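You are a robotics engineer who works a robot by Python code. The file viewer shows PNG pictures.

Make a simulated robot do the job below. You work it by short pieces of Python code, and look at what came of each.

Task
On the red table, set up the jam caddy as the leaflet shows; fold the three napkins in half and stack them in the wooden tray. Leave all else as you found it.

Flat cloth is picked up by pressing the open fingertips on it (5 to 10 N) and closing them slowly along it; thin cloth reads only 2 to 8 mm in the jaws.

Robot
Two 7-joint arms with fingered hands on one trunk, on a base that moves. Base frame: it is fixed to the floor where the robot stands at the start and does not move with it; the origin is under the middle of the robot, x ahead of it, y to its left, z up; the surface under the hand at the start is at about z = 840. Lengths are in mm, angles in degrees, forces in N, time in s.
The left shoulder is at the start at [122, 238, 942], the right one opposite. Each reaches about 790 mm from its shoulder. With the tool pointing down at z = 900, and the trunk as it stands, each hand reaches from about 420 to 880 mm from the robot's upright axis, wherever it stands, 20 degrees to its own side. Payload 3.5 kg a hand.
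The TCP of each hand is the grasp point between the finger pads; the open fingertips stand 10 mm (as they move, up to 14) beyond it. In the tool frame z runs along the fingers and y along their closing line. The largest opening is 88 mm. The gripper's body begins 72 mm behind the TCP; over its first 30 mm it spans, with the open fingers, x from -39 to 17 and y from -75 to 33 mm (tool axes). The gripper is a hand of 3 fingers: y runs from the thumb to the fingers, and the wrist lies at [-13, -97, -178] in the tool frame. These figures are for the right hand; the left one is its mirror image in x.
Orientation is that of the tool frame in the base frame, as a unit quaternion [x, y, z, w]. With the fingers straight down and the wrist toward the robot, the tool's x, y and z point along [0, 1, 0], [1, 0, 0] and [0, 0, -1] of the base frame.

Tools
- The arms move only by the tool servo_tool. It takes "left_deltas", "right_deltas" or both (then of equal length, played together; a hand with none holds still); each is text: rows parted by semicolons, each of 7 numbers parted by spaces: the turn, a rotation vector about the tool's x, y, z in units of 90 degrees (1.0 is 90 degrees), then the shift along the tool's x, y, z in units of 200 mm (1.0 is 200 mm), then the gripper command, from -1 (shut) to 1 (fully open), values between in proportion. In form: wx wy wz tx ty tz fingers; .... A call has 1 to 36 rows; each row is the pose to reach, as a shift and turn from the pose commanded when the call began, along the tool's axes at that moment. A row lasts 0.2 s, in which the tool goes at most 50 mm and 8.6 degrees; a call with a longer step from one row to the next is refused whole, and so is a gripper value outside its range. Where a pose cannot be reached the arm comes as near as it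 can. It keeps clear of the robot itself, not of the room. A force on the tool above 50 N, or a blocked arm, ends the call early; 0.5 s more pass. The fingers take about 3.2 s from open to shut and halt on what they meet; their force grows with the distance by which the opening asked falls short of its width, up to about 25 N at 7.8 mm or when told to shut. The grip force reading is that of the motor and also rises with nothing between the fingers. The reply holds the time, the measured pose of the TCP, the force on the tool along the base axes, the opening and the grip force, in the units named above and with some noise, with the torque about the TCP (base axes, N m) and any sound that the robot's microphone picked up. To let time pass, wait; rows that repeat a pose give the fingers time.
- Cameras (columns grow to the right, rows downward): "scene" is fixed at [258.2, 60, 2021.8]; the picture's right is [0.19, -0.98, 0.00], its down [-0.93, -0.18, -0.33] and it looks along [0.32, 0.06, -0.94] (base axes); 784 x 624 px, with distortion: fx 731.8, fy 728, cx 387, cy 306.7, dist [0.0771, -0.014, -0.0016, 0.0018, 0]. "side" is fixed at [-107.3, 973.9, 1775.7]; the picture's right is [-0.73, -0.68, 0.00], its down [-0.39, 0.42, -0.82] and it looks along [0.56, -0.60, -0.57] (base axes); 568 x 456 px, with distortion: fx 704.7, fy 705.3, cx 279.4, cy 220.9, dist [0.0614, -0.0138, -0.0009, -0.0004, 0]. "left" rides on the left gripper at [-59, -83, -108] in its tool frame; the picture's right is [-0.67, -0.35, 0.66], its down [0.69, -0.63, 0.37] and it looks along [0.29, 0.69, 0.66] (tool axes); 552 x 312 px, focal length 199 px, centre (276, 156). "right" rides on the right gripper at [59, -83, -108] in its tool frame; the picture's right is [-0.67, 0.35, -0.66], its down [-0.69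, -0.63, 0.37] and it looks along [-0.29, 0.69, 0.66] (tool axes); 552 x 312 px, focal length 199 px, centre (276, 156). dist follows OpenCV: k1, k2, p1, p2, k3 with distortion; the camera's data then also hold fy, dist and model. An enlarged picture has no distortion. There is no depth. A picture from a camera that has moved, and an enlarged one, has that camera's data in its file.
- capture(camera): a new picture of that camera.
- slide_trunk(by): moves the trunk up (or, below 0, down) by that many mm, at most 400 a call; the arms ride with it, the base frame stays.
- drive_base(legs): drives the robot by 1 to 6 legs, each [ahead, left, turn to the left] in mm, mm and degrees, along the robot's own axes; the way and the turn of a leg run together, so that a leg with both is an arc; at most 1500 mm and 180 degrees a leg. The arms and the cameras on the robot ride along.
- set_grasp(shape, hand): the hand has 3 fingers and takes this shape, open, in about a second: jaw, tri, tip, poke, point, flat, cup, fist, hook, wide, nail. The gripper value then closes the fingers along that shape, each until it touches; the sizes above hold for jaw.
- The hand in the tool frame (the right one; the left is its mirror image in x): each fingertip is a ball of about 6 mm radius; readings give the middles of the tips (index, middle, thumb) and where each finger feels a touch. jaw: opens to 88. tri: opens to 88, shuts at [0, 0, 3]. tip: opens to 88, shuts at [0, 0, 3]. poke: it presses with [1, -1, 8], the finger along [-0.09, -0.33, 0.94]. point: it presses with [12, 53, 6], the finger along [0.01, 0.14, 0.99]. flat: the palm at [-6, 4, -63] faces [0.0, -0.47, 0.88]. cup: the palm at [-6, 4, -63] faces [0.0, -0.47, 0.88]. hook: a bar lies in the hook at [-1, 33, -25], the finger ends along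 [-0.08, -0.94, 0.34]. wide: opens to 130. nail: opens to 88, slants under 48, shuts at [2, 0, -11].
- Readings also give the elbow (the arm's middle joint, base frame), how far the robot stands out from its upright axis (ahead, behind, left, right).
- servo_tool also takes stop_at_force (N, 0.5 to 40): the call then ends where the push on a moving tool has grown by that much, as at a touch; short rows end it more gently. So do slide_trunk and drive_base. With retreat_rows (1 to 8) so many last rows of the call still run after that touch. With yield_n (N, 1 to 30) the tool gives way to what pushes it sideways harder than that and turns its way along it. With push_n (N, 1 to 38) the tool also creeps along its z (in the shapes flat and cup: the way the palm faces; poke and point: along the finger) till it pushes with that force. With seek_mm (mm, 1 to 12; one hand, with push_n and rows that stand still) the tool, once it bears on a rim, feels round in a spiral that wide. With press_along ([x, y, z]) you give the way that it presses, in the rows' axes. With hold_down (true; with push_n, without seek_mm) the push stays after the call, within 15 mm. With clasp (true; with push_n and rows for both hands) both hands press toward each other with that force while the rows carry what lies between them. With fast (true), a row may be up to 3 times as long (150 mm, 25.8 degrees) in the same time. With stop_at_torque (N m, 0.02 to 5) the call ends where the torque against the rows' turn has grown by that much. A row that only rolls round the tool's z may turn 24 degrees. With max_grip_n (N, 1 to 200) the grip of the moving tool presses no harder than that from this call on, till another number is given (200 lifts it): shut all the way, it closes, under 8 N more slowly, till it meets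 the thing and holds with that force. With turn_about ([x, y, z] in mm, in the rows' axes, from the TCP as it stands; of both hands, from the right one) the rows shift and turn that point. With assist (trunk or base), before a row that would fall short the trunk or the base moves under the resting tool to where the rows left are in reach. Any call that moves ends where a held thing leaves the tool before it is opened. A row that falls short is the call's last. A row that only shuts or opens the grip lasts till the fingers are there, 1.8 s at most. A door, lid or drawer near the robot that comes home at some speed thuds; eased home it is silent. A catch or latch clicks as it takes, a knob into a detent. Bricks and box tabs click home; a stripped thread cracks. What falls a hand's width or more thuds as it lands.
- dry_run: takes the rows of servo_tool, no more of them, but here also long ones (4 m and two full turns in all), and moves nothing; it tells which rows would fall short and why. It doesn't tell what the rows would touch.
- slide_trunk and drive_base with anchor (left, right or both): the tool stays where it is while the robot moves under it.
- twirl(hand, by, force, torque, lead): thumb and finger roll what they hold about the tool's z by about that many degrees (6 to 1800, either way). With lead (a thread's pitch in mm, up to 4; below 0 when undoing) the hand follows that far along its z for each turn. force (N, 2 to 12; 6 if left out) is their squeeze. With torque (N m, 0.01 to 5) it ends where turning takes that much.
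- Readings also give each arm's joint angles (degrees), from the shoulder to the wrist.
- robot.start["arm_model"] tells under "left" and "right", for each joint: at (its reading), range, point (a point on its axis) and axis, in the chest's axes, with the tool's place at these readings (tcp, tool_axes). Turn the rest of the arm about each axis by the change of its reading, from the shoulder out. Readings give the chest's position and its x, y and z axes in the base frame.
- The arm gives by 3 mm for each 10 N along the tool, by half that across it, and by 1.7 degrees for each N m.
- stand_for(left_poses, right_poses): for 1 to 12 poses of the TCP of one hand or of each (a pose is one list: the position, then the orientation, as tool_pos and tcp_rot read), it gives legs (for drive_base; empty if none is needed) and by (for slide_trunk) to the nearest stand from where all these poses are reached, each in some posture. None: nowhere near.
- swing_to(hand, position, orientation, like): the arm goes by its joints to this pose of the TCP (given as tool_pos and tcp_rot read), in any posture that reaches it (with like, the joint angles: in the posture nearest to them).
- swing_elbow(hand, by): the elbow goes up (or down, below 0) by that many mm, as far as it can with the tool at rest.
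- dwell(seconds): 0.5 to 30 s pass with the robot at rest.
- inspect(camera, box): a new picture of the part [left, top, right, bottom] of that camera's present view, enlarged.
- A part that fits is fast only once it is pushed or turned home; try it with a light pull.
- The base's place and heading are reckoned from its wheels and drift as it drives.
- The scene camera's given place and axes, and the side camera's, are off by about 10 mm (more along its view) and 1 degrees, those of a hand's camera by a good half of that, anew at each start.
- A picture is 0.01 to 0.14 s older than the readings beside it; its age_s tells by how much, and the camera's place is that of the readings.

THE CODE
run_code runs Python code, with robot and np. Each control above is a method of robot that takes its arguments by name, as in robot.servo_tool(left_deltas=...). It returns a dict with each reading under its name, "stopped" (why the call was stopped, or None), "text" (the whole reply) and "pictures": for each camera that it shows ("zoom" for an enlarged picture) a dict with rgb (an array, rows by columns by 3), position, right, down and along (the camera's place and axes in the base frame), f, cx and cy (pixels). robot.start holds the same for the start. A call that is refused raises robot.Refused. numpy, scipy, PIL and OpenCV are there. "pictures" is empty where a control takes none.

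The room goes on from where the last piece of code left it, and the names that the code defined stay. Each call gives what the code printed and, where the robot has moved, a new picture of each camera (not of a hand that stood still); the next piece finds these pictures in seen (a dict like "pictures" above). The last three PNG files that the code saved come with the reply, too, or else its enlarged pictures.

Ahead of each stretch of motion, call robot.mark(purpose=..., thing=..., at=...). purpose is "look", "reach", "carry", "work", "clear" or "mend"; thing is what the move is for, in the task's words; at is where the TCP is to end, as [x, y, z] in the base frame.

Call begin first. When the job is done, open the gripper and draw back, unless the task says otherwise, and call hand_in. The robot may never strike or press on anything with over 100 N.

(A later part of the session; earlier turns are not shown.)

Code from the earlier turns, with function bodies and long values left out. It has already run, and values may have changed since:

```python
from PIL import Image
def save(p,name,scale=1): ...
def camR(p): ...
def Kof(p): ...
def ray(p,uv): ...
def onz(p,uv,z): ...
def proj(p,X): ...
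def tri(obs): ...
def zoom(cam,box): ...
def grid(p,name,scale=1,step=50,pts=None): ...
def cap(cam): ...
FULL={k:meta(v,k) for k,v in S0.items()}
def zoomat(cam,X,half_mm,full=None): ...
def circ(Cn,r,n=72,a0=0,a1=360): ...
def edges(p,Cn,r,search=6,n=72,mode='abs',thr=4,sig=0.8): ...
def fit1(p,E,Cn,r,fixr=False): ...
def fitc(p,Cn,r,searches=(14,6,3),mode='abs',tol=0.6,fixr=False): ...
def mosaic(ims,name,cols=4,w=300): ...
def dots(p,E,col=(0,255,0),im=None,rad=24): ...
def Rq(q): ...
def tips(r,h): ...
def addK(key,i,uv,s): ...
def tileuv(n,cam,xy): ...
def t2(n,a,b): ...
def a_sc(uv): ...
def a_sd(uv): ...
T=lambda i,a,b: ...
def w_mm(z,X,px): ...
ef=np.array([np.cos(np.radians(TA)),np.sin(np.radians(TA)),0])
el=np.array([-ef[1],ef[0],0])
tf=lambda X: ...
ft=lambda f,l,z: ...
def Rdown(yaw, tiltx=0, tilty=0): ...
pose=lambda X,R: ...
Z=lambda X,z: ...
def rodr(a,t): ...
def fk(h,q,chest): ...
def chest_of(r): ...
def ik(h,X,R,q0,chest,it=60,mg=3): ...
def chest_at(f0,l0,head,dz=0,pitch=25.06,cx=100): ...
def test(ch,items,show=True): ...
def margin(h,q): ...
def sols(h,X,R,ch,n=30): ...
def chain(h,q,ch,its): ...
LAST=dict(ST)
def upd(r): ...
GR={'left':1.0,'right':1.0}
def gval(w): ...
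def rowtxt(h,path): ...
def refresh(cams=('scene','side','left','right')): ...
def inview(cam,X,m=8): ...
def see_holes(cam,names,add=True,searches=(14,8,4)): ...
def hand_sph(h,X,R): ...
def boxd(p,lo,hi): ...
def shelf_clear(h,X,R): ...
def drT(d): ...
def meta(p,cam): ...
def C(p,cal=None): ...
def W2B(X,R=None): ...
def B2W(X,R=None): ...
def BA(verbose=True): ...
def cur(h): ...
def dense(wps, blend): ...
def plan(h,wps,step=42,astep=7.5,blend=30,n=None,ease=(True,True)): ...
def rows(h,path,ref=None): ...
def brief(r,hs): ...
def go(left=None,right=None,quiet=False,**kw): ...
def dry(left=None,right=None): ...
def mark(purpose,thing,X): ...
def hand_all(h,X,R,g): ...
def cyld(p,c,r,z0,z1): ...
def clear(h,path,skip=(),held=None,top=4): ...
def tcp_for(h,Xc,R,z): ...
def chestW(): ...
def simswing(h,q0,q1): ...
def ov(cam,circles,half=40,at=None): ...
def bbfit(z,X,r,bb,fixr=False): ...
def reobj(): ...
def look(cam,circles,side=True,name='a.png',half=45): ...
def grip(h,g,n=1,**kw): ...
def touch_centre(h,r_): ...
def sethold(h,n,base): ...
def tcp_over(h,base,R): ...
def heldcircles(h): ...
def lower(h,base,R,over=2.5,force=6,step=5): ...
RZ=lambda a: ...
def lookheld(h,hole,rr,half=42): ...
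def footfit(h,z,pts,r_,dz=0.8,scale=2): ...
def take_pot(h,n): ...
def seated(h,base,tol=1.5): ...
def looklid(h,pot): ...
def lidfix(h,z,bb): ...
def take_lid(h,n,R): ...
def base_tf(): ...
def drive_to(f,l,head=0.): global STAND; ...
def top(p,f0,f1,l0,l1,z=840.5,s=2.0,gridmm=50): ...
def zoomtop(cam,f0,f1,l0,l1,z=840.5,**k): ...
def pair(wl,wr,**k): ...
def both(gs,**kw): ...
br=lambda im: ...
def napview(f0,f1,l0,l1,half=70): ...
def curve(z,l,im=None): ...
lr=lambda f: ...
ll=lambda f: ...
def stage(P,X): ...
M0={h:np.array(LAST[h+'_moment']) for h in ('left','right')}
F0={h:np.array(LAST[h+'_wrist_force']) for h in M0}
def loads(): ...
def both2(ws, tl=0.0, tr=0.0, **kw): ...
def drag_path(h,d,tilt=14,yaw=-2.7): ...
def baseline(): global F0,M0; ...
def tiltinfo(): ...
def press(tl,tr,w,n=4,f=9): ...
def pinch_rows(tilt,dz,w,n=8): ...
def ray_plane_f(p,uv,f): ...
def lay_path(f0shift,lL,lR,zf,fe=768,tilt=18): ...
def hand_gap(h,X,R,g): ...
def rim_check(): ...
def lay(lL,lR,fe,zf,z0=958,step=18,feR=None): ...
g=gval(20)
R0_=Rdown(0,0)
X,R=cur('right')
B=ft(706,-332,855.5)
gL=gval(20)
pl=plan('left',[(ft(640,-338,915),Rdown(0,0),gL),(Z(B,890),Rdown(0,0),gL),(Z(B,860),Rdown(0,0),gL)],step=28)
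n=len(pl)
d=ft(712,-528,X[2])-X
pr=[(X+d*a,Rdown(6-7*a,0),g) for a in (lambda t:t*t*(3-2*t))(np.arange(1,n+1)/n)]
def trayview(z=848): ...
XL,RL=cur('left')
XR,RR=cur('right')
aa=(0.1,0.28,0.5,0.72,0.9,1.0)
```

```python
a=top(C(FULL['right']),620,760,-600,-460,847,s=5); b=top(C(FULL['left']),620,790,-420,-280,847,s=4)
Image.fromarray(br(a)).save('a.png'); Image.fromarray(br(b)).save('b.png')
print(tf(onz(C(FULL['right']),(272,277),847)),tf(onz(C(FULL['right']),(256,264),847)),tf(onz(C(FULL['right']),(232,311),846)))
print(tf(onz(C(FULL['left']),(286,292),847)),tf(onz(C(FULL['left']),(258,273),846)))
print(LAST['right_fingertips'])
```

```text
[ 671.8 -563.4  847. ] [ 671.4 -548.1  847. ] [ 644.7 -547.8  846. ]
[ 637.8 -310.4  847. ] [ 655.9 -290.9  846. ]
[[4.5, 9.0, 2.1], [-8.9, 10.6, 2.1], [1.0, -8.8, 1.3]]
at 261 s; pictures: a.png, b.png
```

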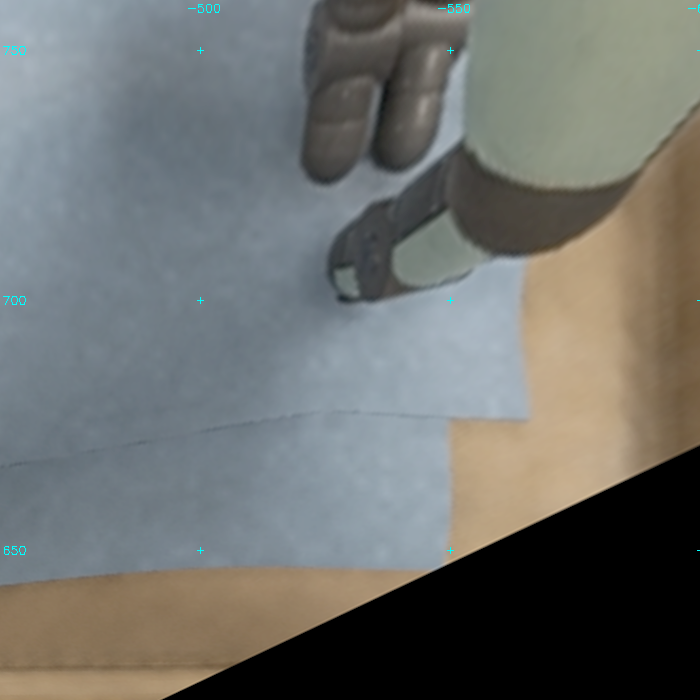

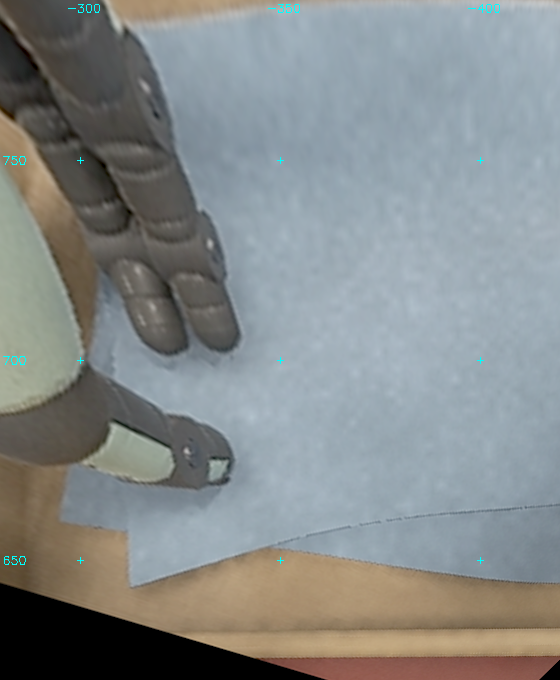

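```python
XL,RL=cur('left'); XR,RR=cur('right')
Rc=Rdown(0,10,-9); gi=gval(7); tipI=np.array([5,9.3,3.2])
T0=ft(693,-559.5,851.2); Pc=T0-Rc@tipI
print('others',[tf(Pc+Rc@np.array(t)) for t in ([-9,9.3,3.2],[0,-10,2.5])])
mark('work','blue napkin',Pc)
pr=plan('right',[(Z(XR,872),RR,g),(Pc+[0,0,22],Rc,gi),(Pc+[0,0,6],Rc,gi)],step=16,astep=5,blend=8)
pl=[(Z(XL,z),RL,gL) for z in (860,864,866)]
r=go(left=pl,right=pr); baseline()
r=go(right=[(Pc+[0,0,2],Rc,gi)]+[(Pc,Rc,gi)]*4,push_n=5)
tiltinfo(); loads(); X,R=cur('right'); print([tf(X+R@np.array(t)) for t in LAST['right_fingertips']])
refresh(); Image.fromarray(br(zoomat('right',T0,50)['rgb'])).resize((1104,624),Image.LANCZOS).save('a.png')
```

```text
others [array([ 693. , -573.3,  853.4]), array([ 674.1, -563.8,  856. ])]
left t 263.2 tf [ 686.3 -331.4  864.2] F [1.7, 0.5, -1.7] w 22.0 gf 0.0 q [88, 44, -65, 88, 76, -92, 96] elb [419.0, -91.0, 1038.0]
right t 263.2 tf [ 684.8 -563.   861.8] F [0.7, 0.0, 1.5] w 5.8 gf 0.4 q [114, 44, -105, 79, -118, 72, -138] elb [424.0, -741.0, 1148.0]
  >> left joints allow a turn about the tool's z of: [110.0, -90.0] | right joints allow a turn about the tool's z of: [80.0, -20.0]
   err left [-0.6 -0.3 -1.8] 0.16
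   err right [ 0.2  0.8 -0.9] 0.27
{'left': array([-0. ,  0.1, -0. ]), 'right': array([-0.1, -0. ,  0.1])} [[-5.0, 16.1, 3.0], [9.6, 15.2, 3.2], [0.3, -17.2, 2.4]] [[4.8, 10.0, 3.3], [-9.0, 8.7, 3.8], [0.5, -9.8, 2.7]]
right t 264.4 tf [ 684.3 -564.   856.7] F [0.7, 0.2, 5.0] w 6.1 gf 0.1 q [114, 44, -105, 79, -119, 72, -138] elb [424.0, -742.0, 1145.0]
  >> left_mean force: [1.73, 0.45, -1.7] | right_mean force: [0.38, 0.61, 3.52] | right joints allow a turn about the tool's z of: [80.0, -20.0]
   err right [-0.  -0.3  0. ] 0.27
left tilt -0.35 roll -0.31 tip z [861.2 860.9 861.6] F [ 1.7 -0.1 -1.7] M [0.01, 0.13, -0.04]
right tilt 9.85 roll -8.79 tip z [851.3 852.9 855.3] F [ 0.7 -0.   5. ] M [-0.17, -0.11, 0.19]
left dF [-0.  -0.1  0. ] dM [0.0, 0.0, 0.0] centre of push ahead of TCP -0.0
right dF [0.1 0.2 3.5] dM [-0.08, -0.11, 0.05] centre of push ahead of TCP 32.1
[array([ 691.6, -559.4,  851.3]), array([ 692.2, -573.6,  852.9]), array([ 672.4, -564.6,  855.3])]
at 264 s; pictures: scene, right, left, side, a.png
```

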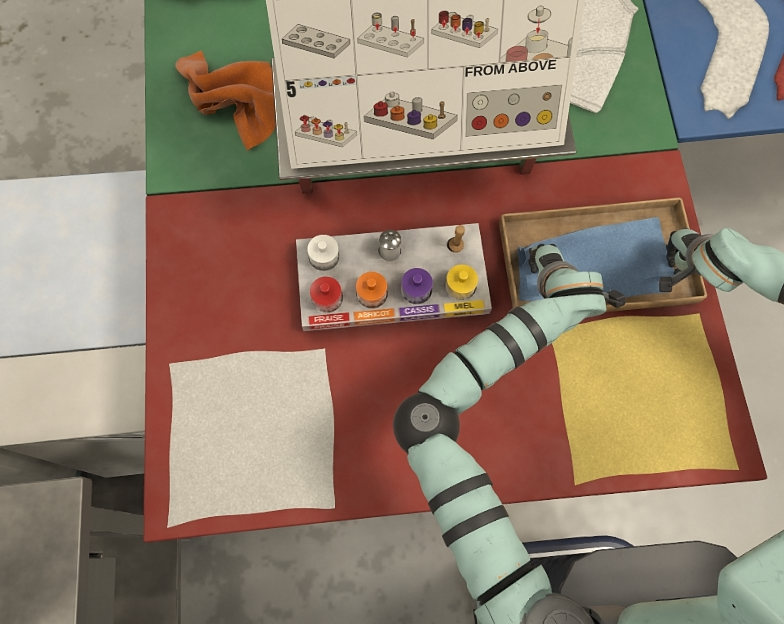

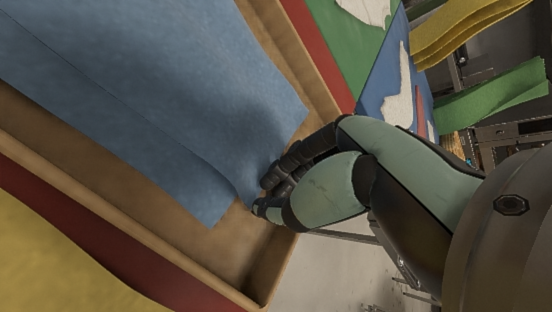

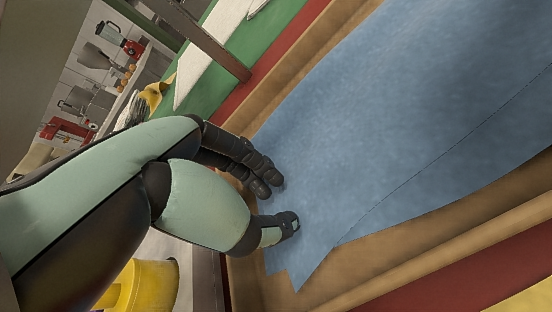

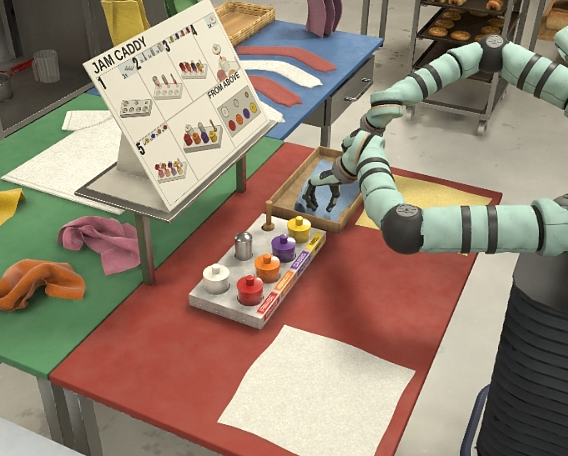

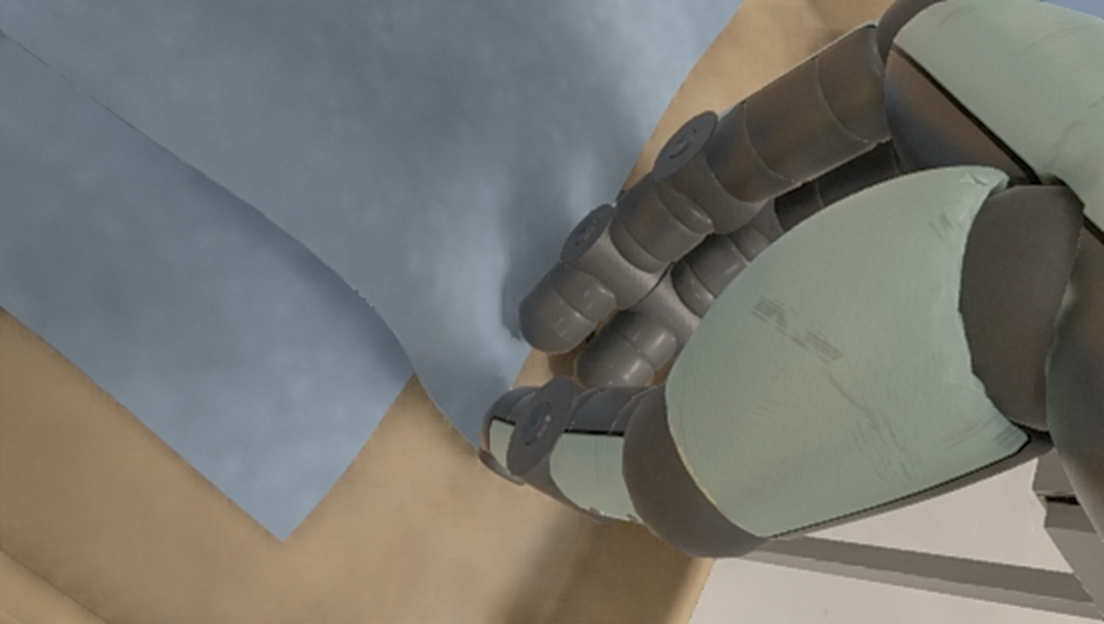

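```python
X,R=cur('right'); d=-ef*29+el*6
r=go(right=[(X+d*a,R,gi) for a in (0.08,0.22,0.4,0.6,0.78,0.92,1.0)]); tiltinfo()
trayview(); Image.fromarray(br(zoomat('right',cur('right')[0],60)['rgb'])).resize((1104,624),Image.LANCZOS).save('b.png')
```

```text
right t 266.2 tf [ 655.7 -558.2  857.7] F [2.9, 1.0, 5.1] w 5.4 gf 0.0 q [116, 47, -106, 87, -122, 73, -131] elb [419.0, -750.0, 1157.0]
  >> right joints allow a turn about the tool's z of: [90.0, -30.0]
   err right [ 0.4 -0.1  1. ] 0.49
left tilt -0.35 roll -0.31 tip z [861.4 861.1 861.8] F [ 1.7 -0.1 -1.6] M [0.03, 0.13, -0.04]
right tilt 9.56 roll -9.18 tip z [852.  854.  856.3] F [3.1 0.1 5.1] M [0.0, 0.28, 0.05]
at 266 s; pictures: scene, right, side, a.png, c.png, b.png
```

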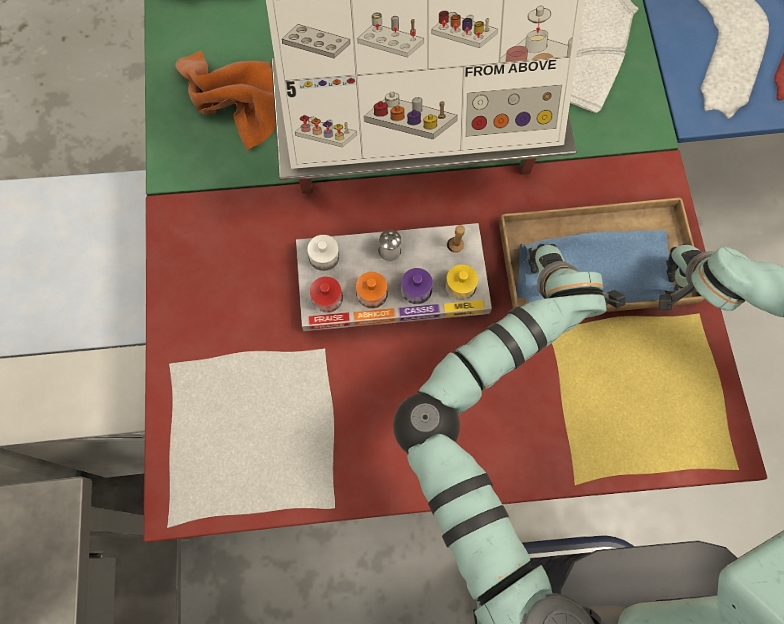

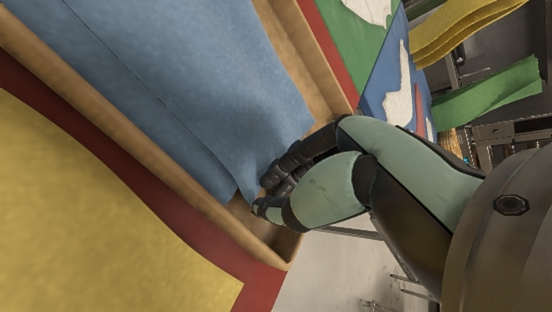

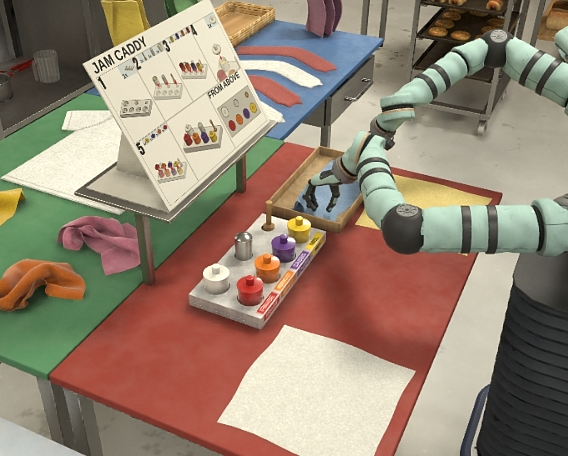

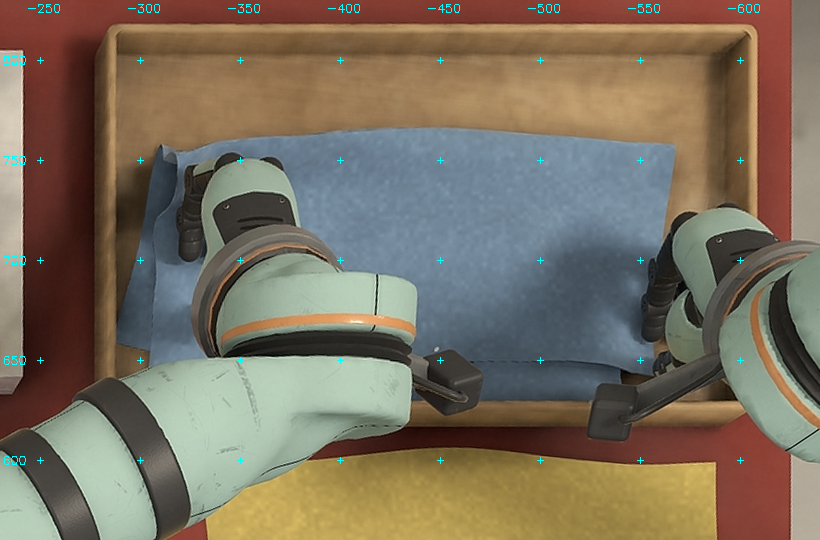

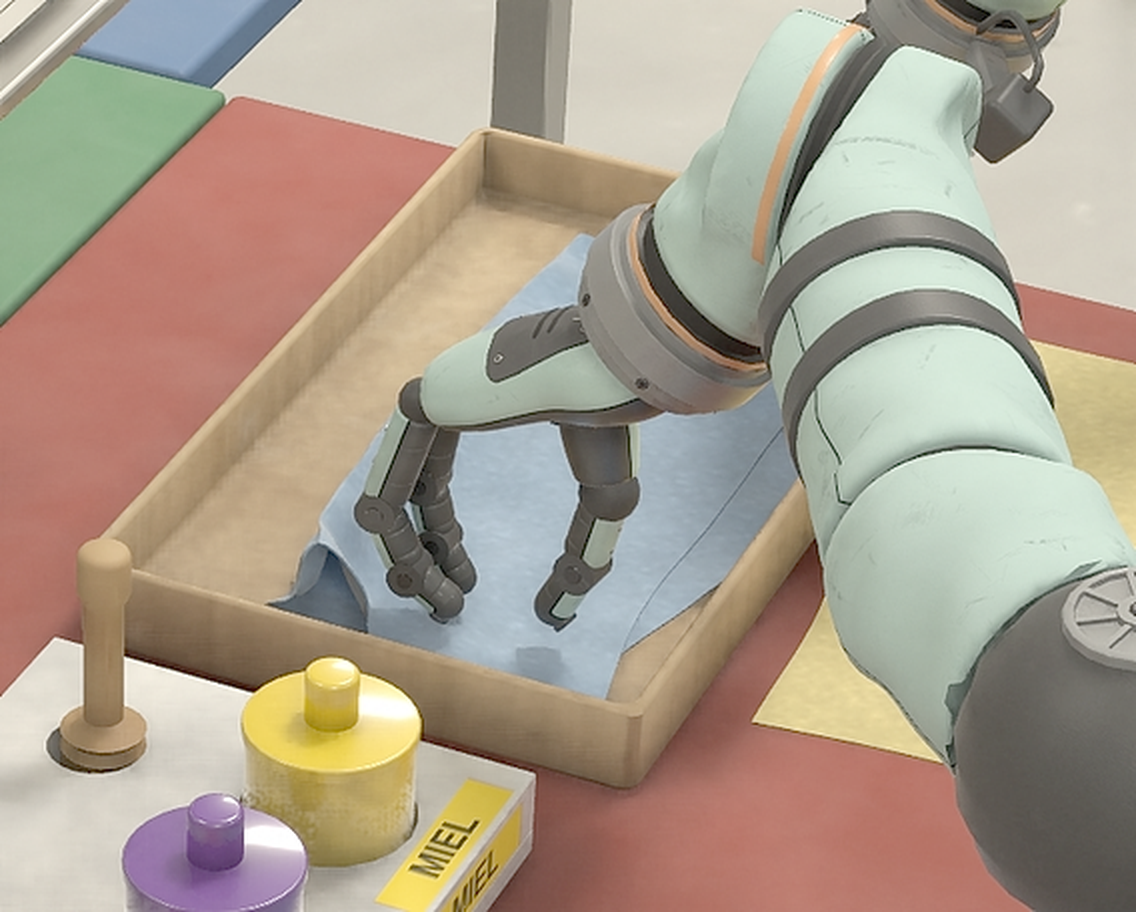

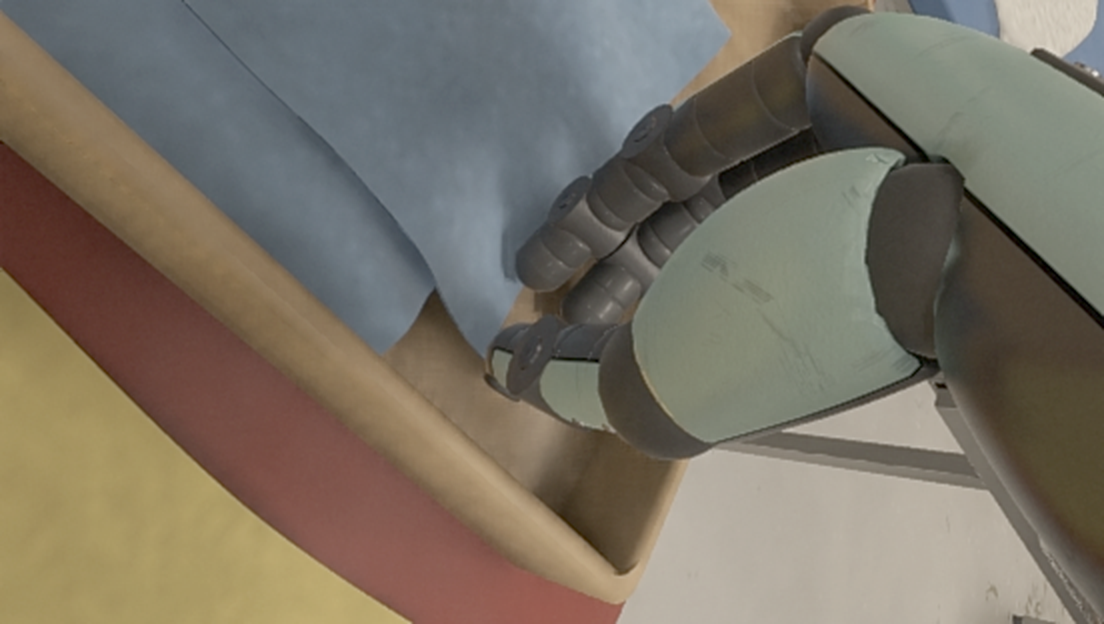

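```python
X,R=cur('right'); d=ef*24-el*1
mark('mend','blue napkin',X+d)
r=go(right=[(X+d*a,R,gi) for a in (0.1,0.28,0.5,0.72,0.9,1.0)]); tiltinfo()
trayview(); Image.fromarray(br(top(C(FULL['right']),610,800,-600,-440,847,s=4))).save('b.png')
```

```text
right t 267.7 tf [ 678.4 -558.8  856.9] F [-1.2, -1.9, 4.4] w 6.1 gf 0.0 q [114, 44, -105, 80, -119, 72, -136] elb [424.0, -739.0, 1148.0]
  >> right joints allow a turn about the tool's z of: [80.0, -20.0]
   err right [-1.2 -0.1 -0.8] 0.26
left tilt -0.35 roll -0.31 tip z [861.4 861.1 861.8] F [ 1.9 -0.1 -1.6] M [0.02, 0.15, -0.04]
right tilt 9.81 roll -9.22 tip z [851.6 853.2 855.5] F [-1.7 -1.5  4.4] M [0.16, -0.1, -0.03]
at 268 s; pictures: scene, right, side, a.png, c.png, b.png
```

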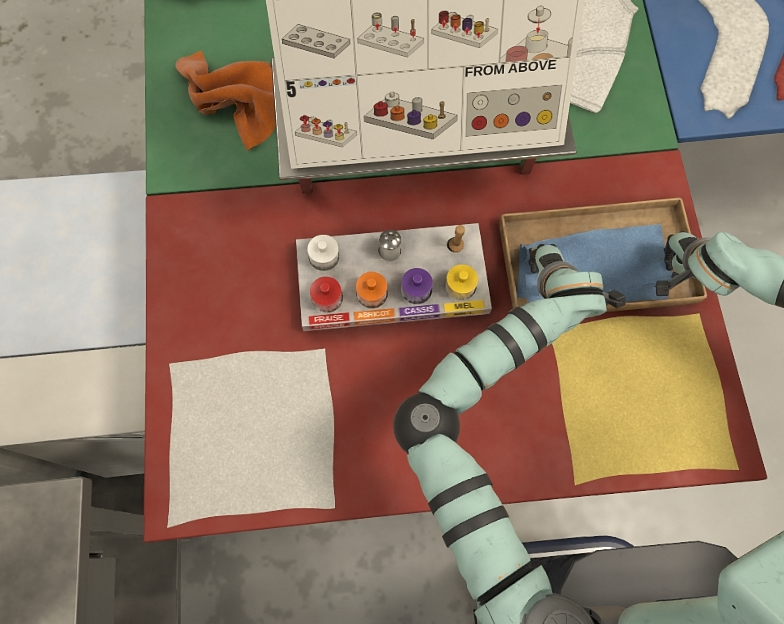

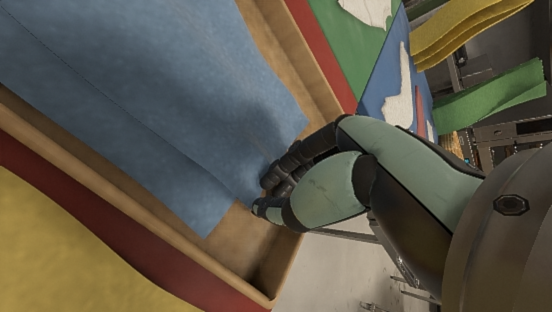

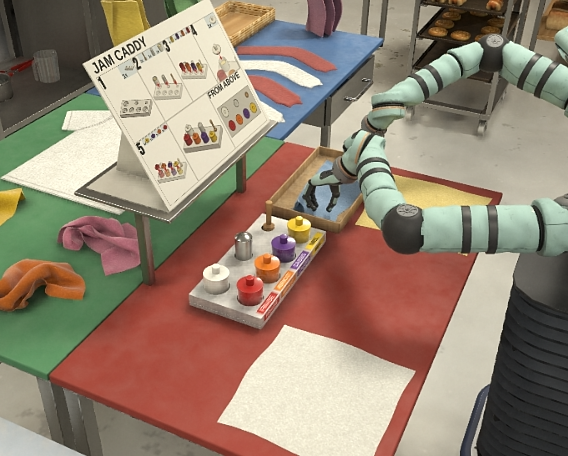

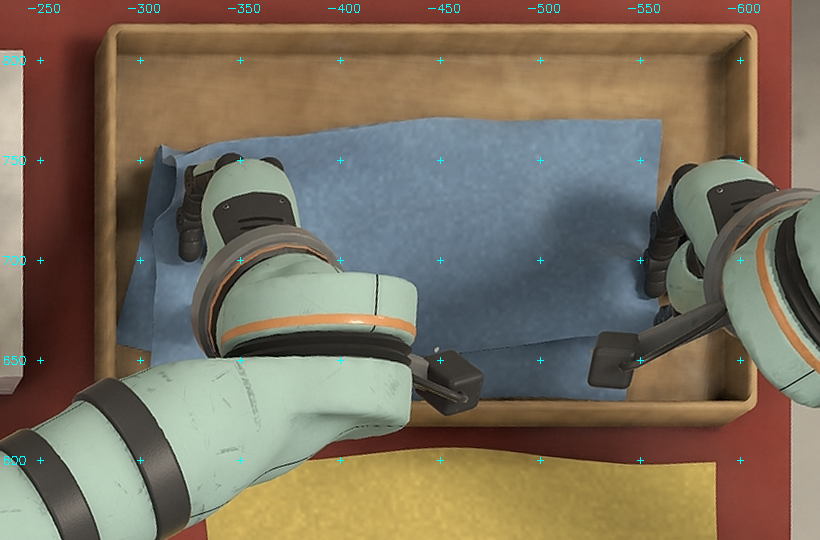

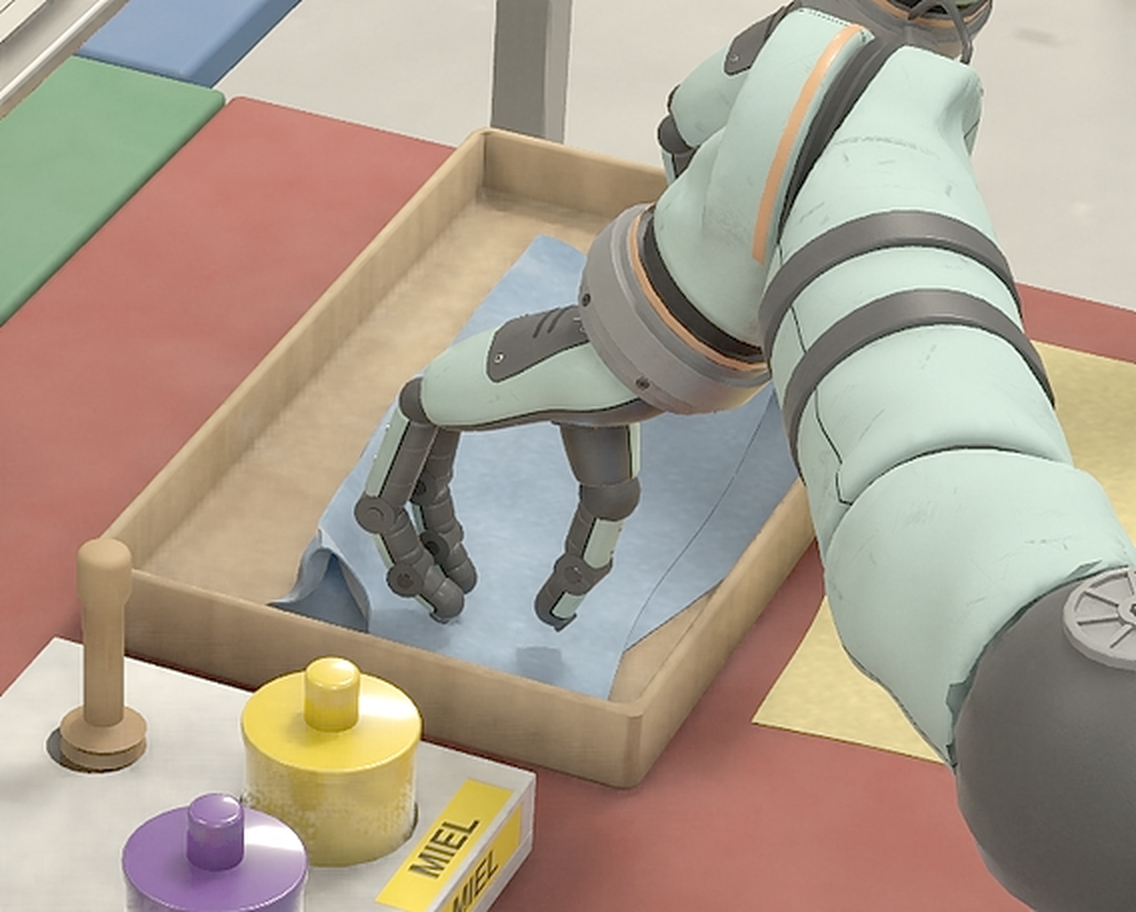

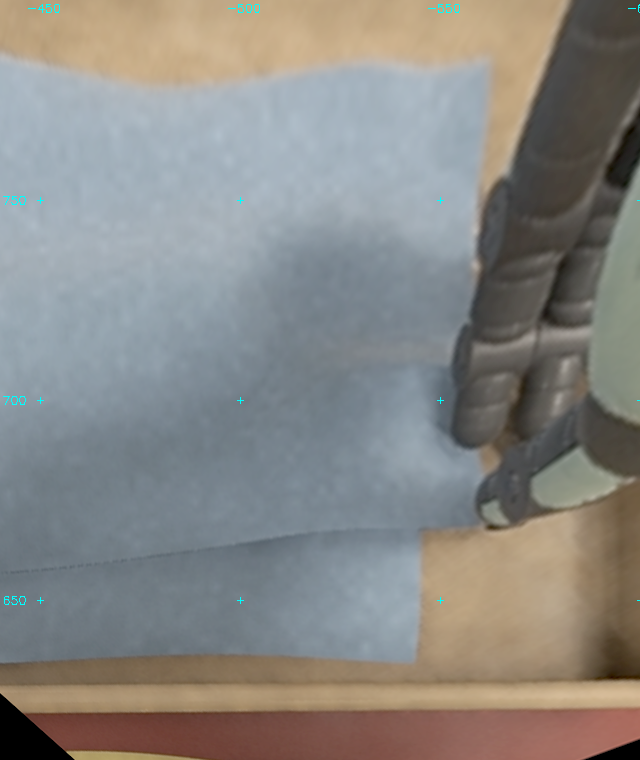

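```python
X,R=cur('right')
w=39; tI=np.array([5,6+w/2-0.5,3.3]); tT=np.array([0.3,-7-w/2+0.5,2.4])
Rz=Rdown(-30.5,-0.7,-7); I0=ft(691,-556,851.3); Pz=I0-Rz@tI
print('thumb',tf(Pz+Rz@tT),'middle',tf(Pz+Rz@np.array([-9,tI[1],3.3])))
mark('work','blue napkin',Pz)
pr=plan('right',[(Z(X,872),R,gi),(Z(Pz,884),Rz,gval(w)),(Z(Pz,868),Rz,gval(w))],step=12,astep=6,blend=6)
pr+= [pr[-1]]
if dry(right=pr):
    r=go(right=pr,stop_at_force=12); baseline()
    X,R=cur('right'); print([tf(X+R@np.array(t)) for t in LAST['right_fingertips']])
    refresh(); a=br(top(C(FULL['right']),610,800,-600,-440,847,s=4)); Image.fromarray(a).save('b.png')
    Image.fromarray(br(zoomat('right',cur('right')[0],60)['rgb'])).resize((1104,624),Image.LANCZOS).save('a.png')
```

```text
thumb [ 644.7 -534.1  852.1] middle [ 683.9 -568.   853. ]
dry 12 every row is in reach
right t 270.5 tf [ 668.  -547.2  867. ] F [1.4, 0.9, 1.1] w 36.7 gf 0.1 q [120, 38, -110, 83, -130, 88, -104] elb [426.0, -702.0, 1165.0]
  >> right joints allow a turn about the tool's z of: [60.0, -60.0]
   err right [ 0.8  0.3 -1. ] 0.42
{'left': array([-0.1,  0.2, -0.1]), 'right': array([-0.1,  0.2, -0.1])} [[-5.0, 16.1, 3.0], [9.6, 15.2, 3.2], [0.3, -17.2, 2.4]] [[4.8, 24.9, 3.9], [-9.5, 25.7, 4.0], [-1.1, -25.5, 2.8]]
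[array([ 691.7, -556.1,  862.7]), array([ 685.2, -568.7,  864.3]), array([ 645.3, -535.5,  864.2])]
at 271 s; pictures: scene, right, side, b.png, a.png
```

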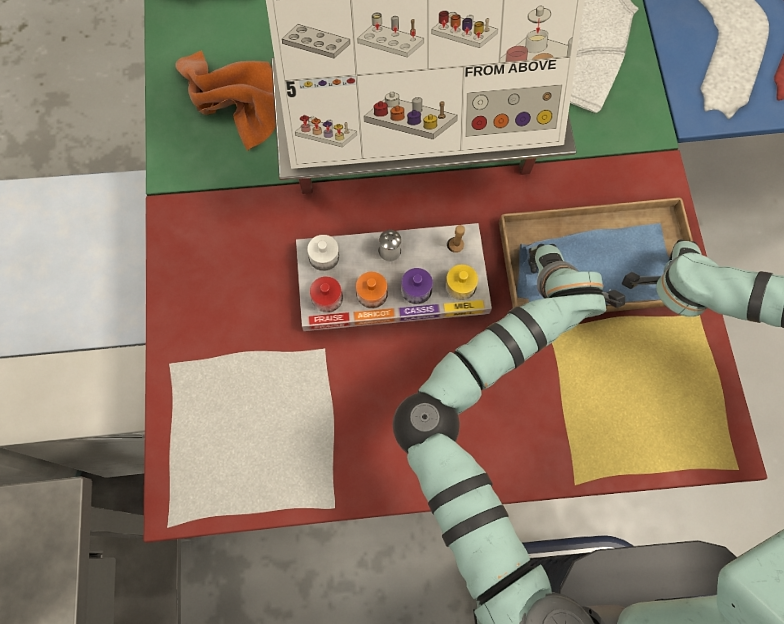

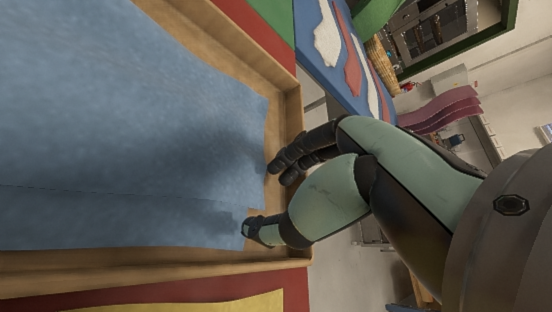

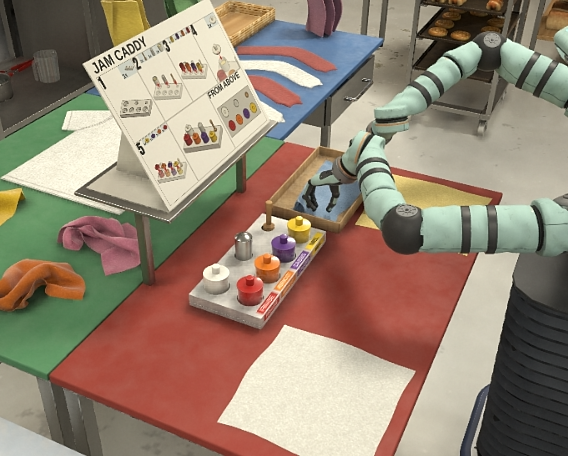

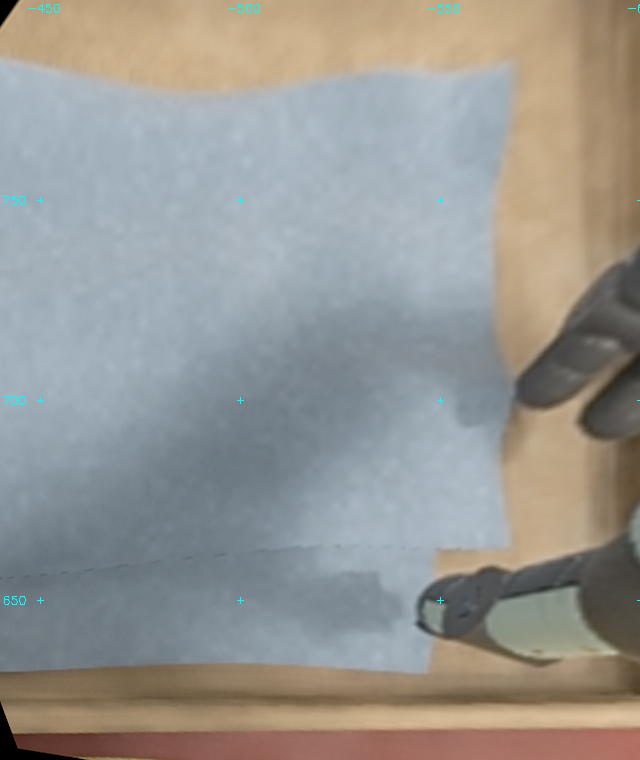

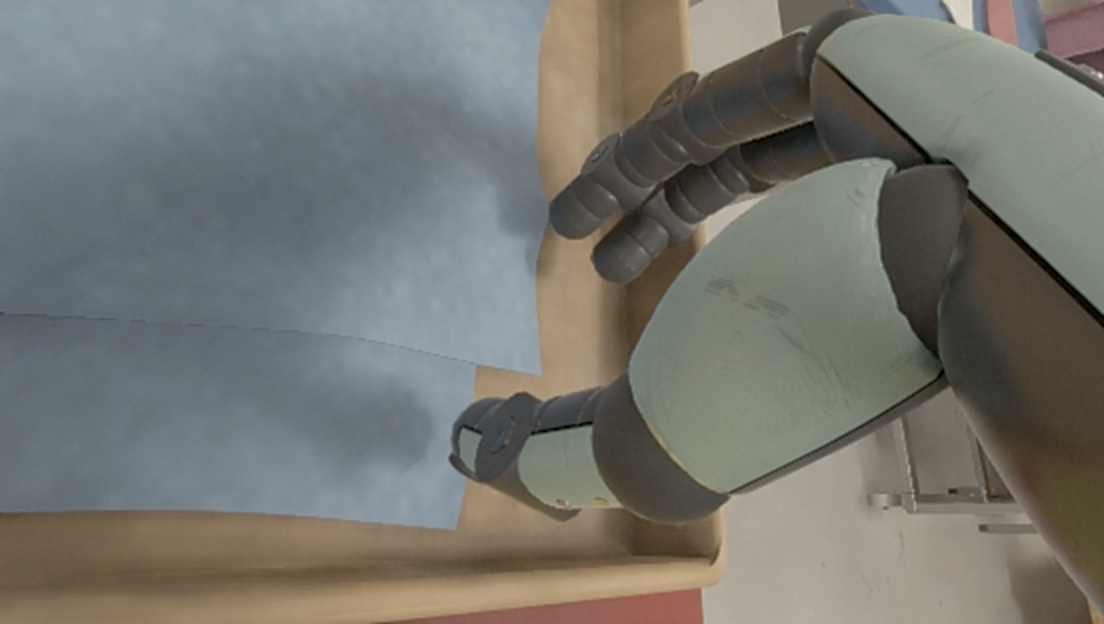

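```python
X,R=cur('right'); Pz=Z(X-ef*2.2-el*1.5,855.0); Rz=Rdown(-30.5,-1.0,-7)
r=go(right=[(Z(Pz,862),Rz,gval(w)),(Z(Pz,857),Rz,gval(w))]+[(Pz,Rz,gval(w))]*3,push_n=7)
tiltinfo(); X,R=cur('right'); print([tf(X+R@np.array(t)) for t in LAST['right_fingertips']])
dM=np.array(LAST['right_moment'])-M0['right']; dF=np.array(LAST['right_wrist_force'])-F0['right']; print('dF',dF,'M about tool x',dM@R[:,0],'centre y',-dM@R[:,0]/dF[2]*1000)
refresh(); Image.fromarray(br(zoomat('right',cur('right')[0],60)['rgb'])).resize((1104,624),Image.LANCZOS).save('a.png')
```

```text
right t 271.9 tf [ 665.5 -548.7  855.4] F [0.6, 0.3, 5.2] w 37.4 gf 0.0 q [119, 37, -111, 84, -131, 88, -102] elb [429.0, -702.0, 1160.0]
  >> left_mean force: [1.55, 0.75, -1.6] | right_mean force: [1.1, 0.37, 3.69] | right joints allow a turn about the tool's z of: [70.0, -60.0]
   err right [-0.2 -0.1  0.4] 0.08
left tilt -0.35 roll -0.31 tip z [861.2 860.9 861.6] F [ 1.7  0.3 -2.1] M [-0.05, 0.14, -0.08]
right tilt -1.0 roll -7.06 tip z [851.4 853.  851.5] F [0.7 0.1 5.2] M [0.06, 0.26, -0.08]
[array([ 689.2, -557.7,  851.4]), array([ 682.7, -570.3,  853. ]), array([ 643. , -535.7,  851.5])]
dF [-0.8 -0.6  4.1] M about tool x 0.041942421751655565 centre y -10.229858963818431
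at 272 s; pictures: scene, right, side, a.png
```

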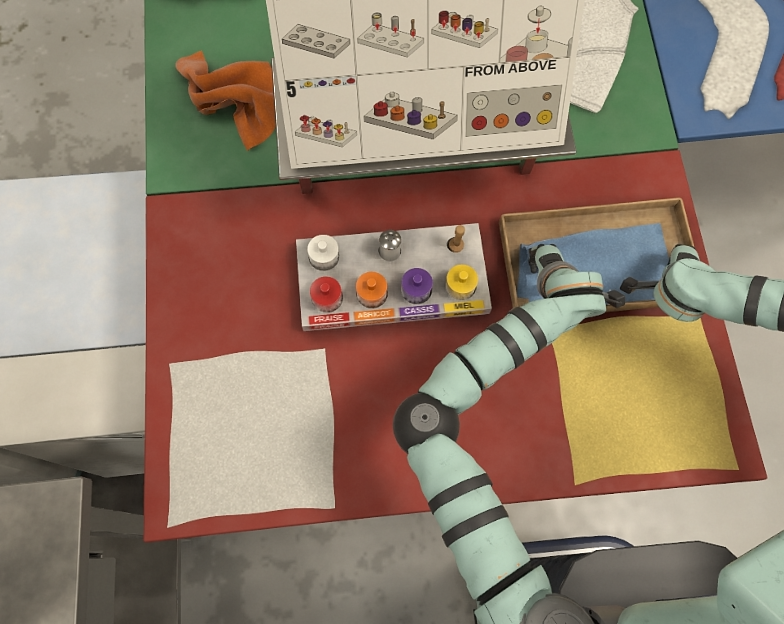

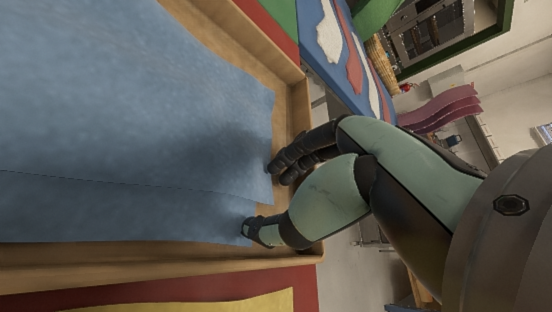

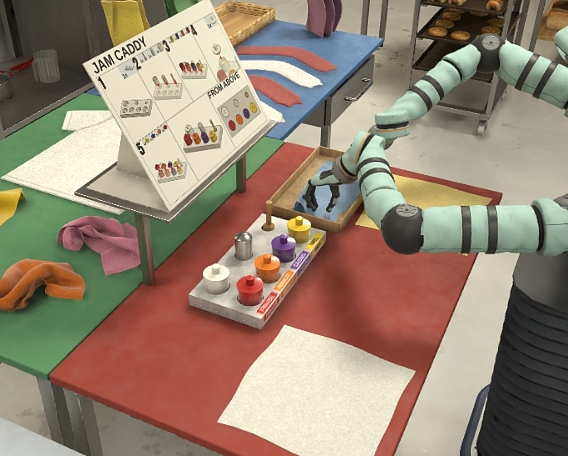

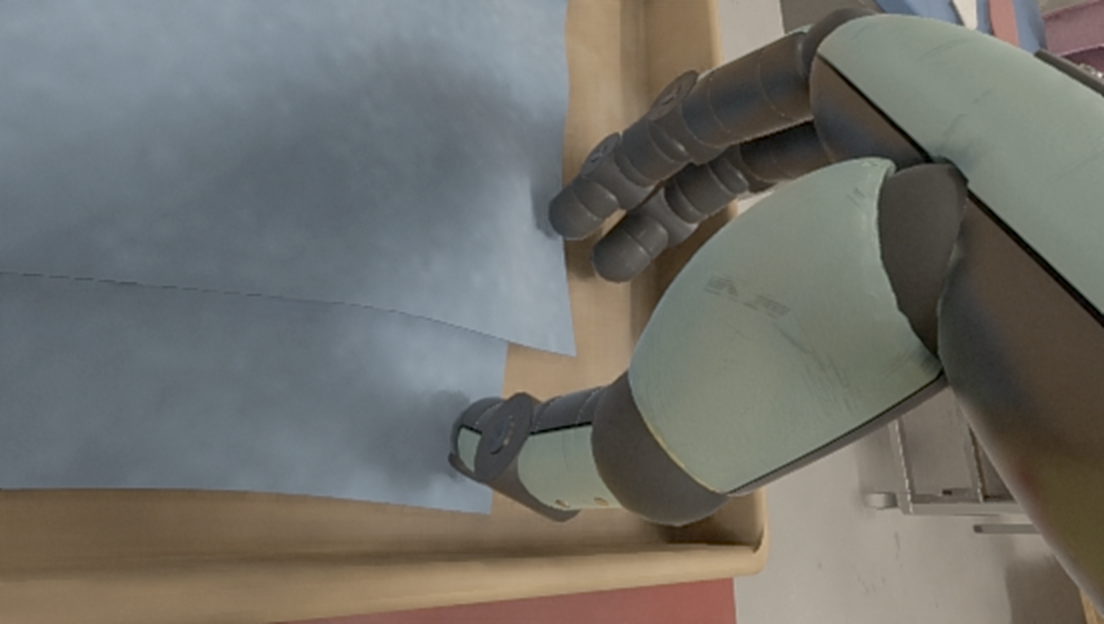

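```python
r=upd(robot.servo_tool(right_deltas=pinch_rows(0.3,1.0,5))); GR['right']=gval(5)
brief(r,['right']); tiltinfo(); print(LAST['right_fingertips'])
trayview(); Image.fromarray(br(zoomat('right',cur('right')[0],70)['rgb'])).resize((1104,624),Image.LANCZOS).save('b.png')
```

```text
right t 273.7 tf [ 665.6 -549.1  854.9] F [-0.1, 1.4, 5.9] w 2.9 gf 2.4 q [119, 37, -111, 84, -131, 88, -102] elb [429.0, -702.0, 1159.0]
  >> right joints allow a turn about the tool's z of: [60.0, -60.0]
left tilt -0.35 roll -0.31 tip z [861.4 861.1 861.8] F [ 1.9  0.8 -0.6] M [-0.11, 0.24, -0.08]
right tilt -1.07 roll -6.97 tip z [850.9 853.1 852.9] F [0.3 1.4 5.9] M [-0.12, 0.1, -0.21]
[[5.3, 4.8, 3.5], [-9.3, 5.8, 3.1], [0.8, -7.3, 1.8]]
at 274 s; pictures: scene, right, side, a.png, c.png, b.png
```

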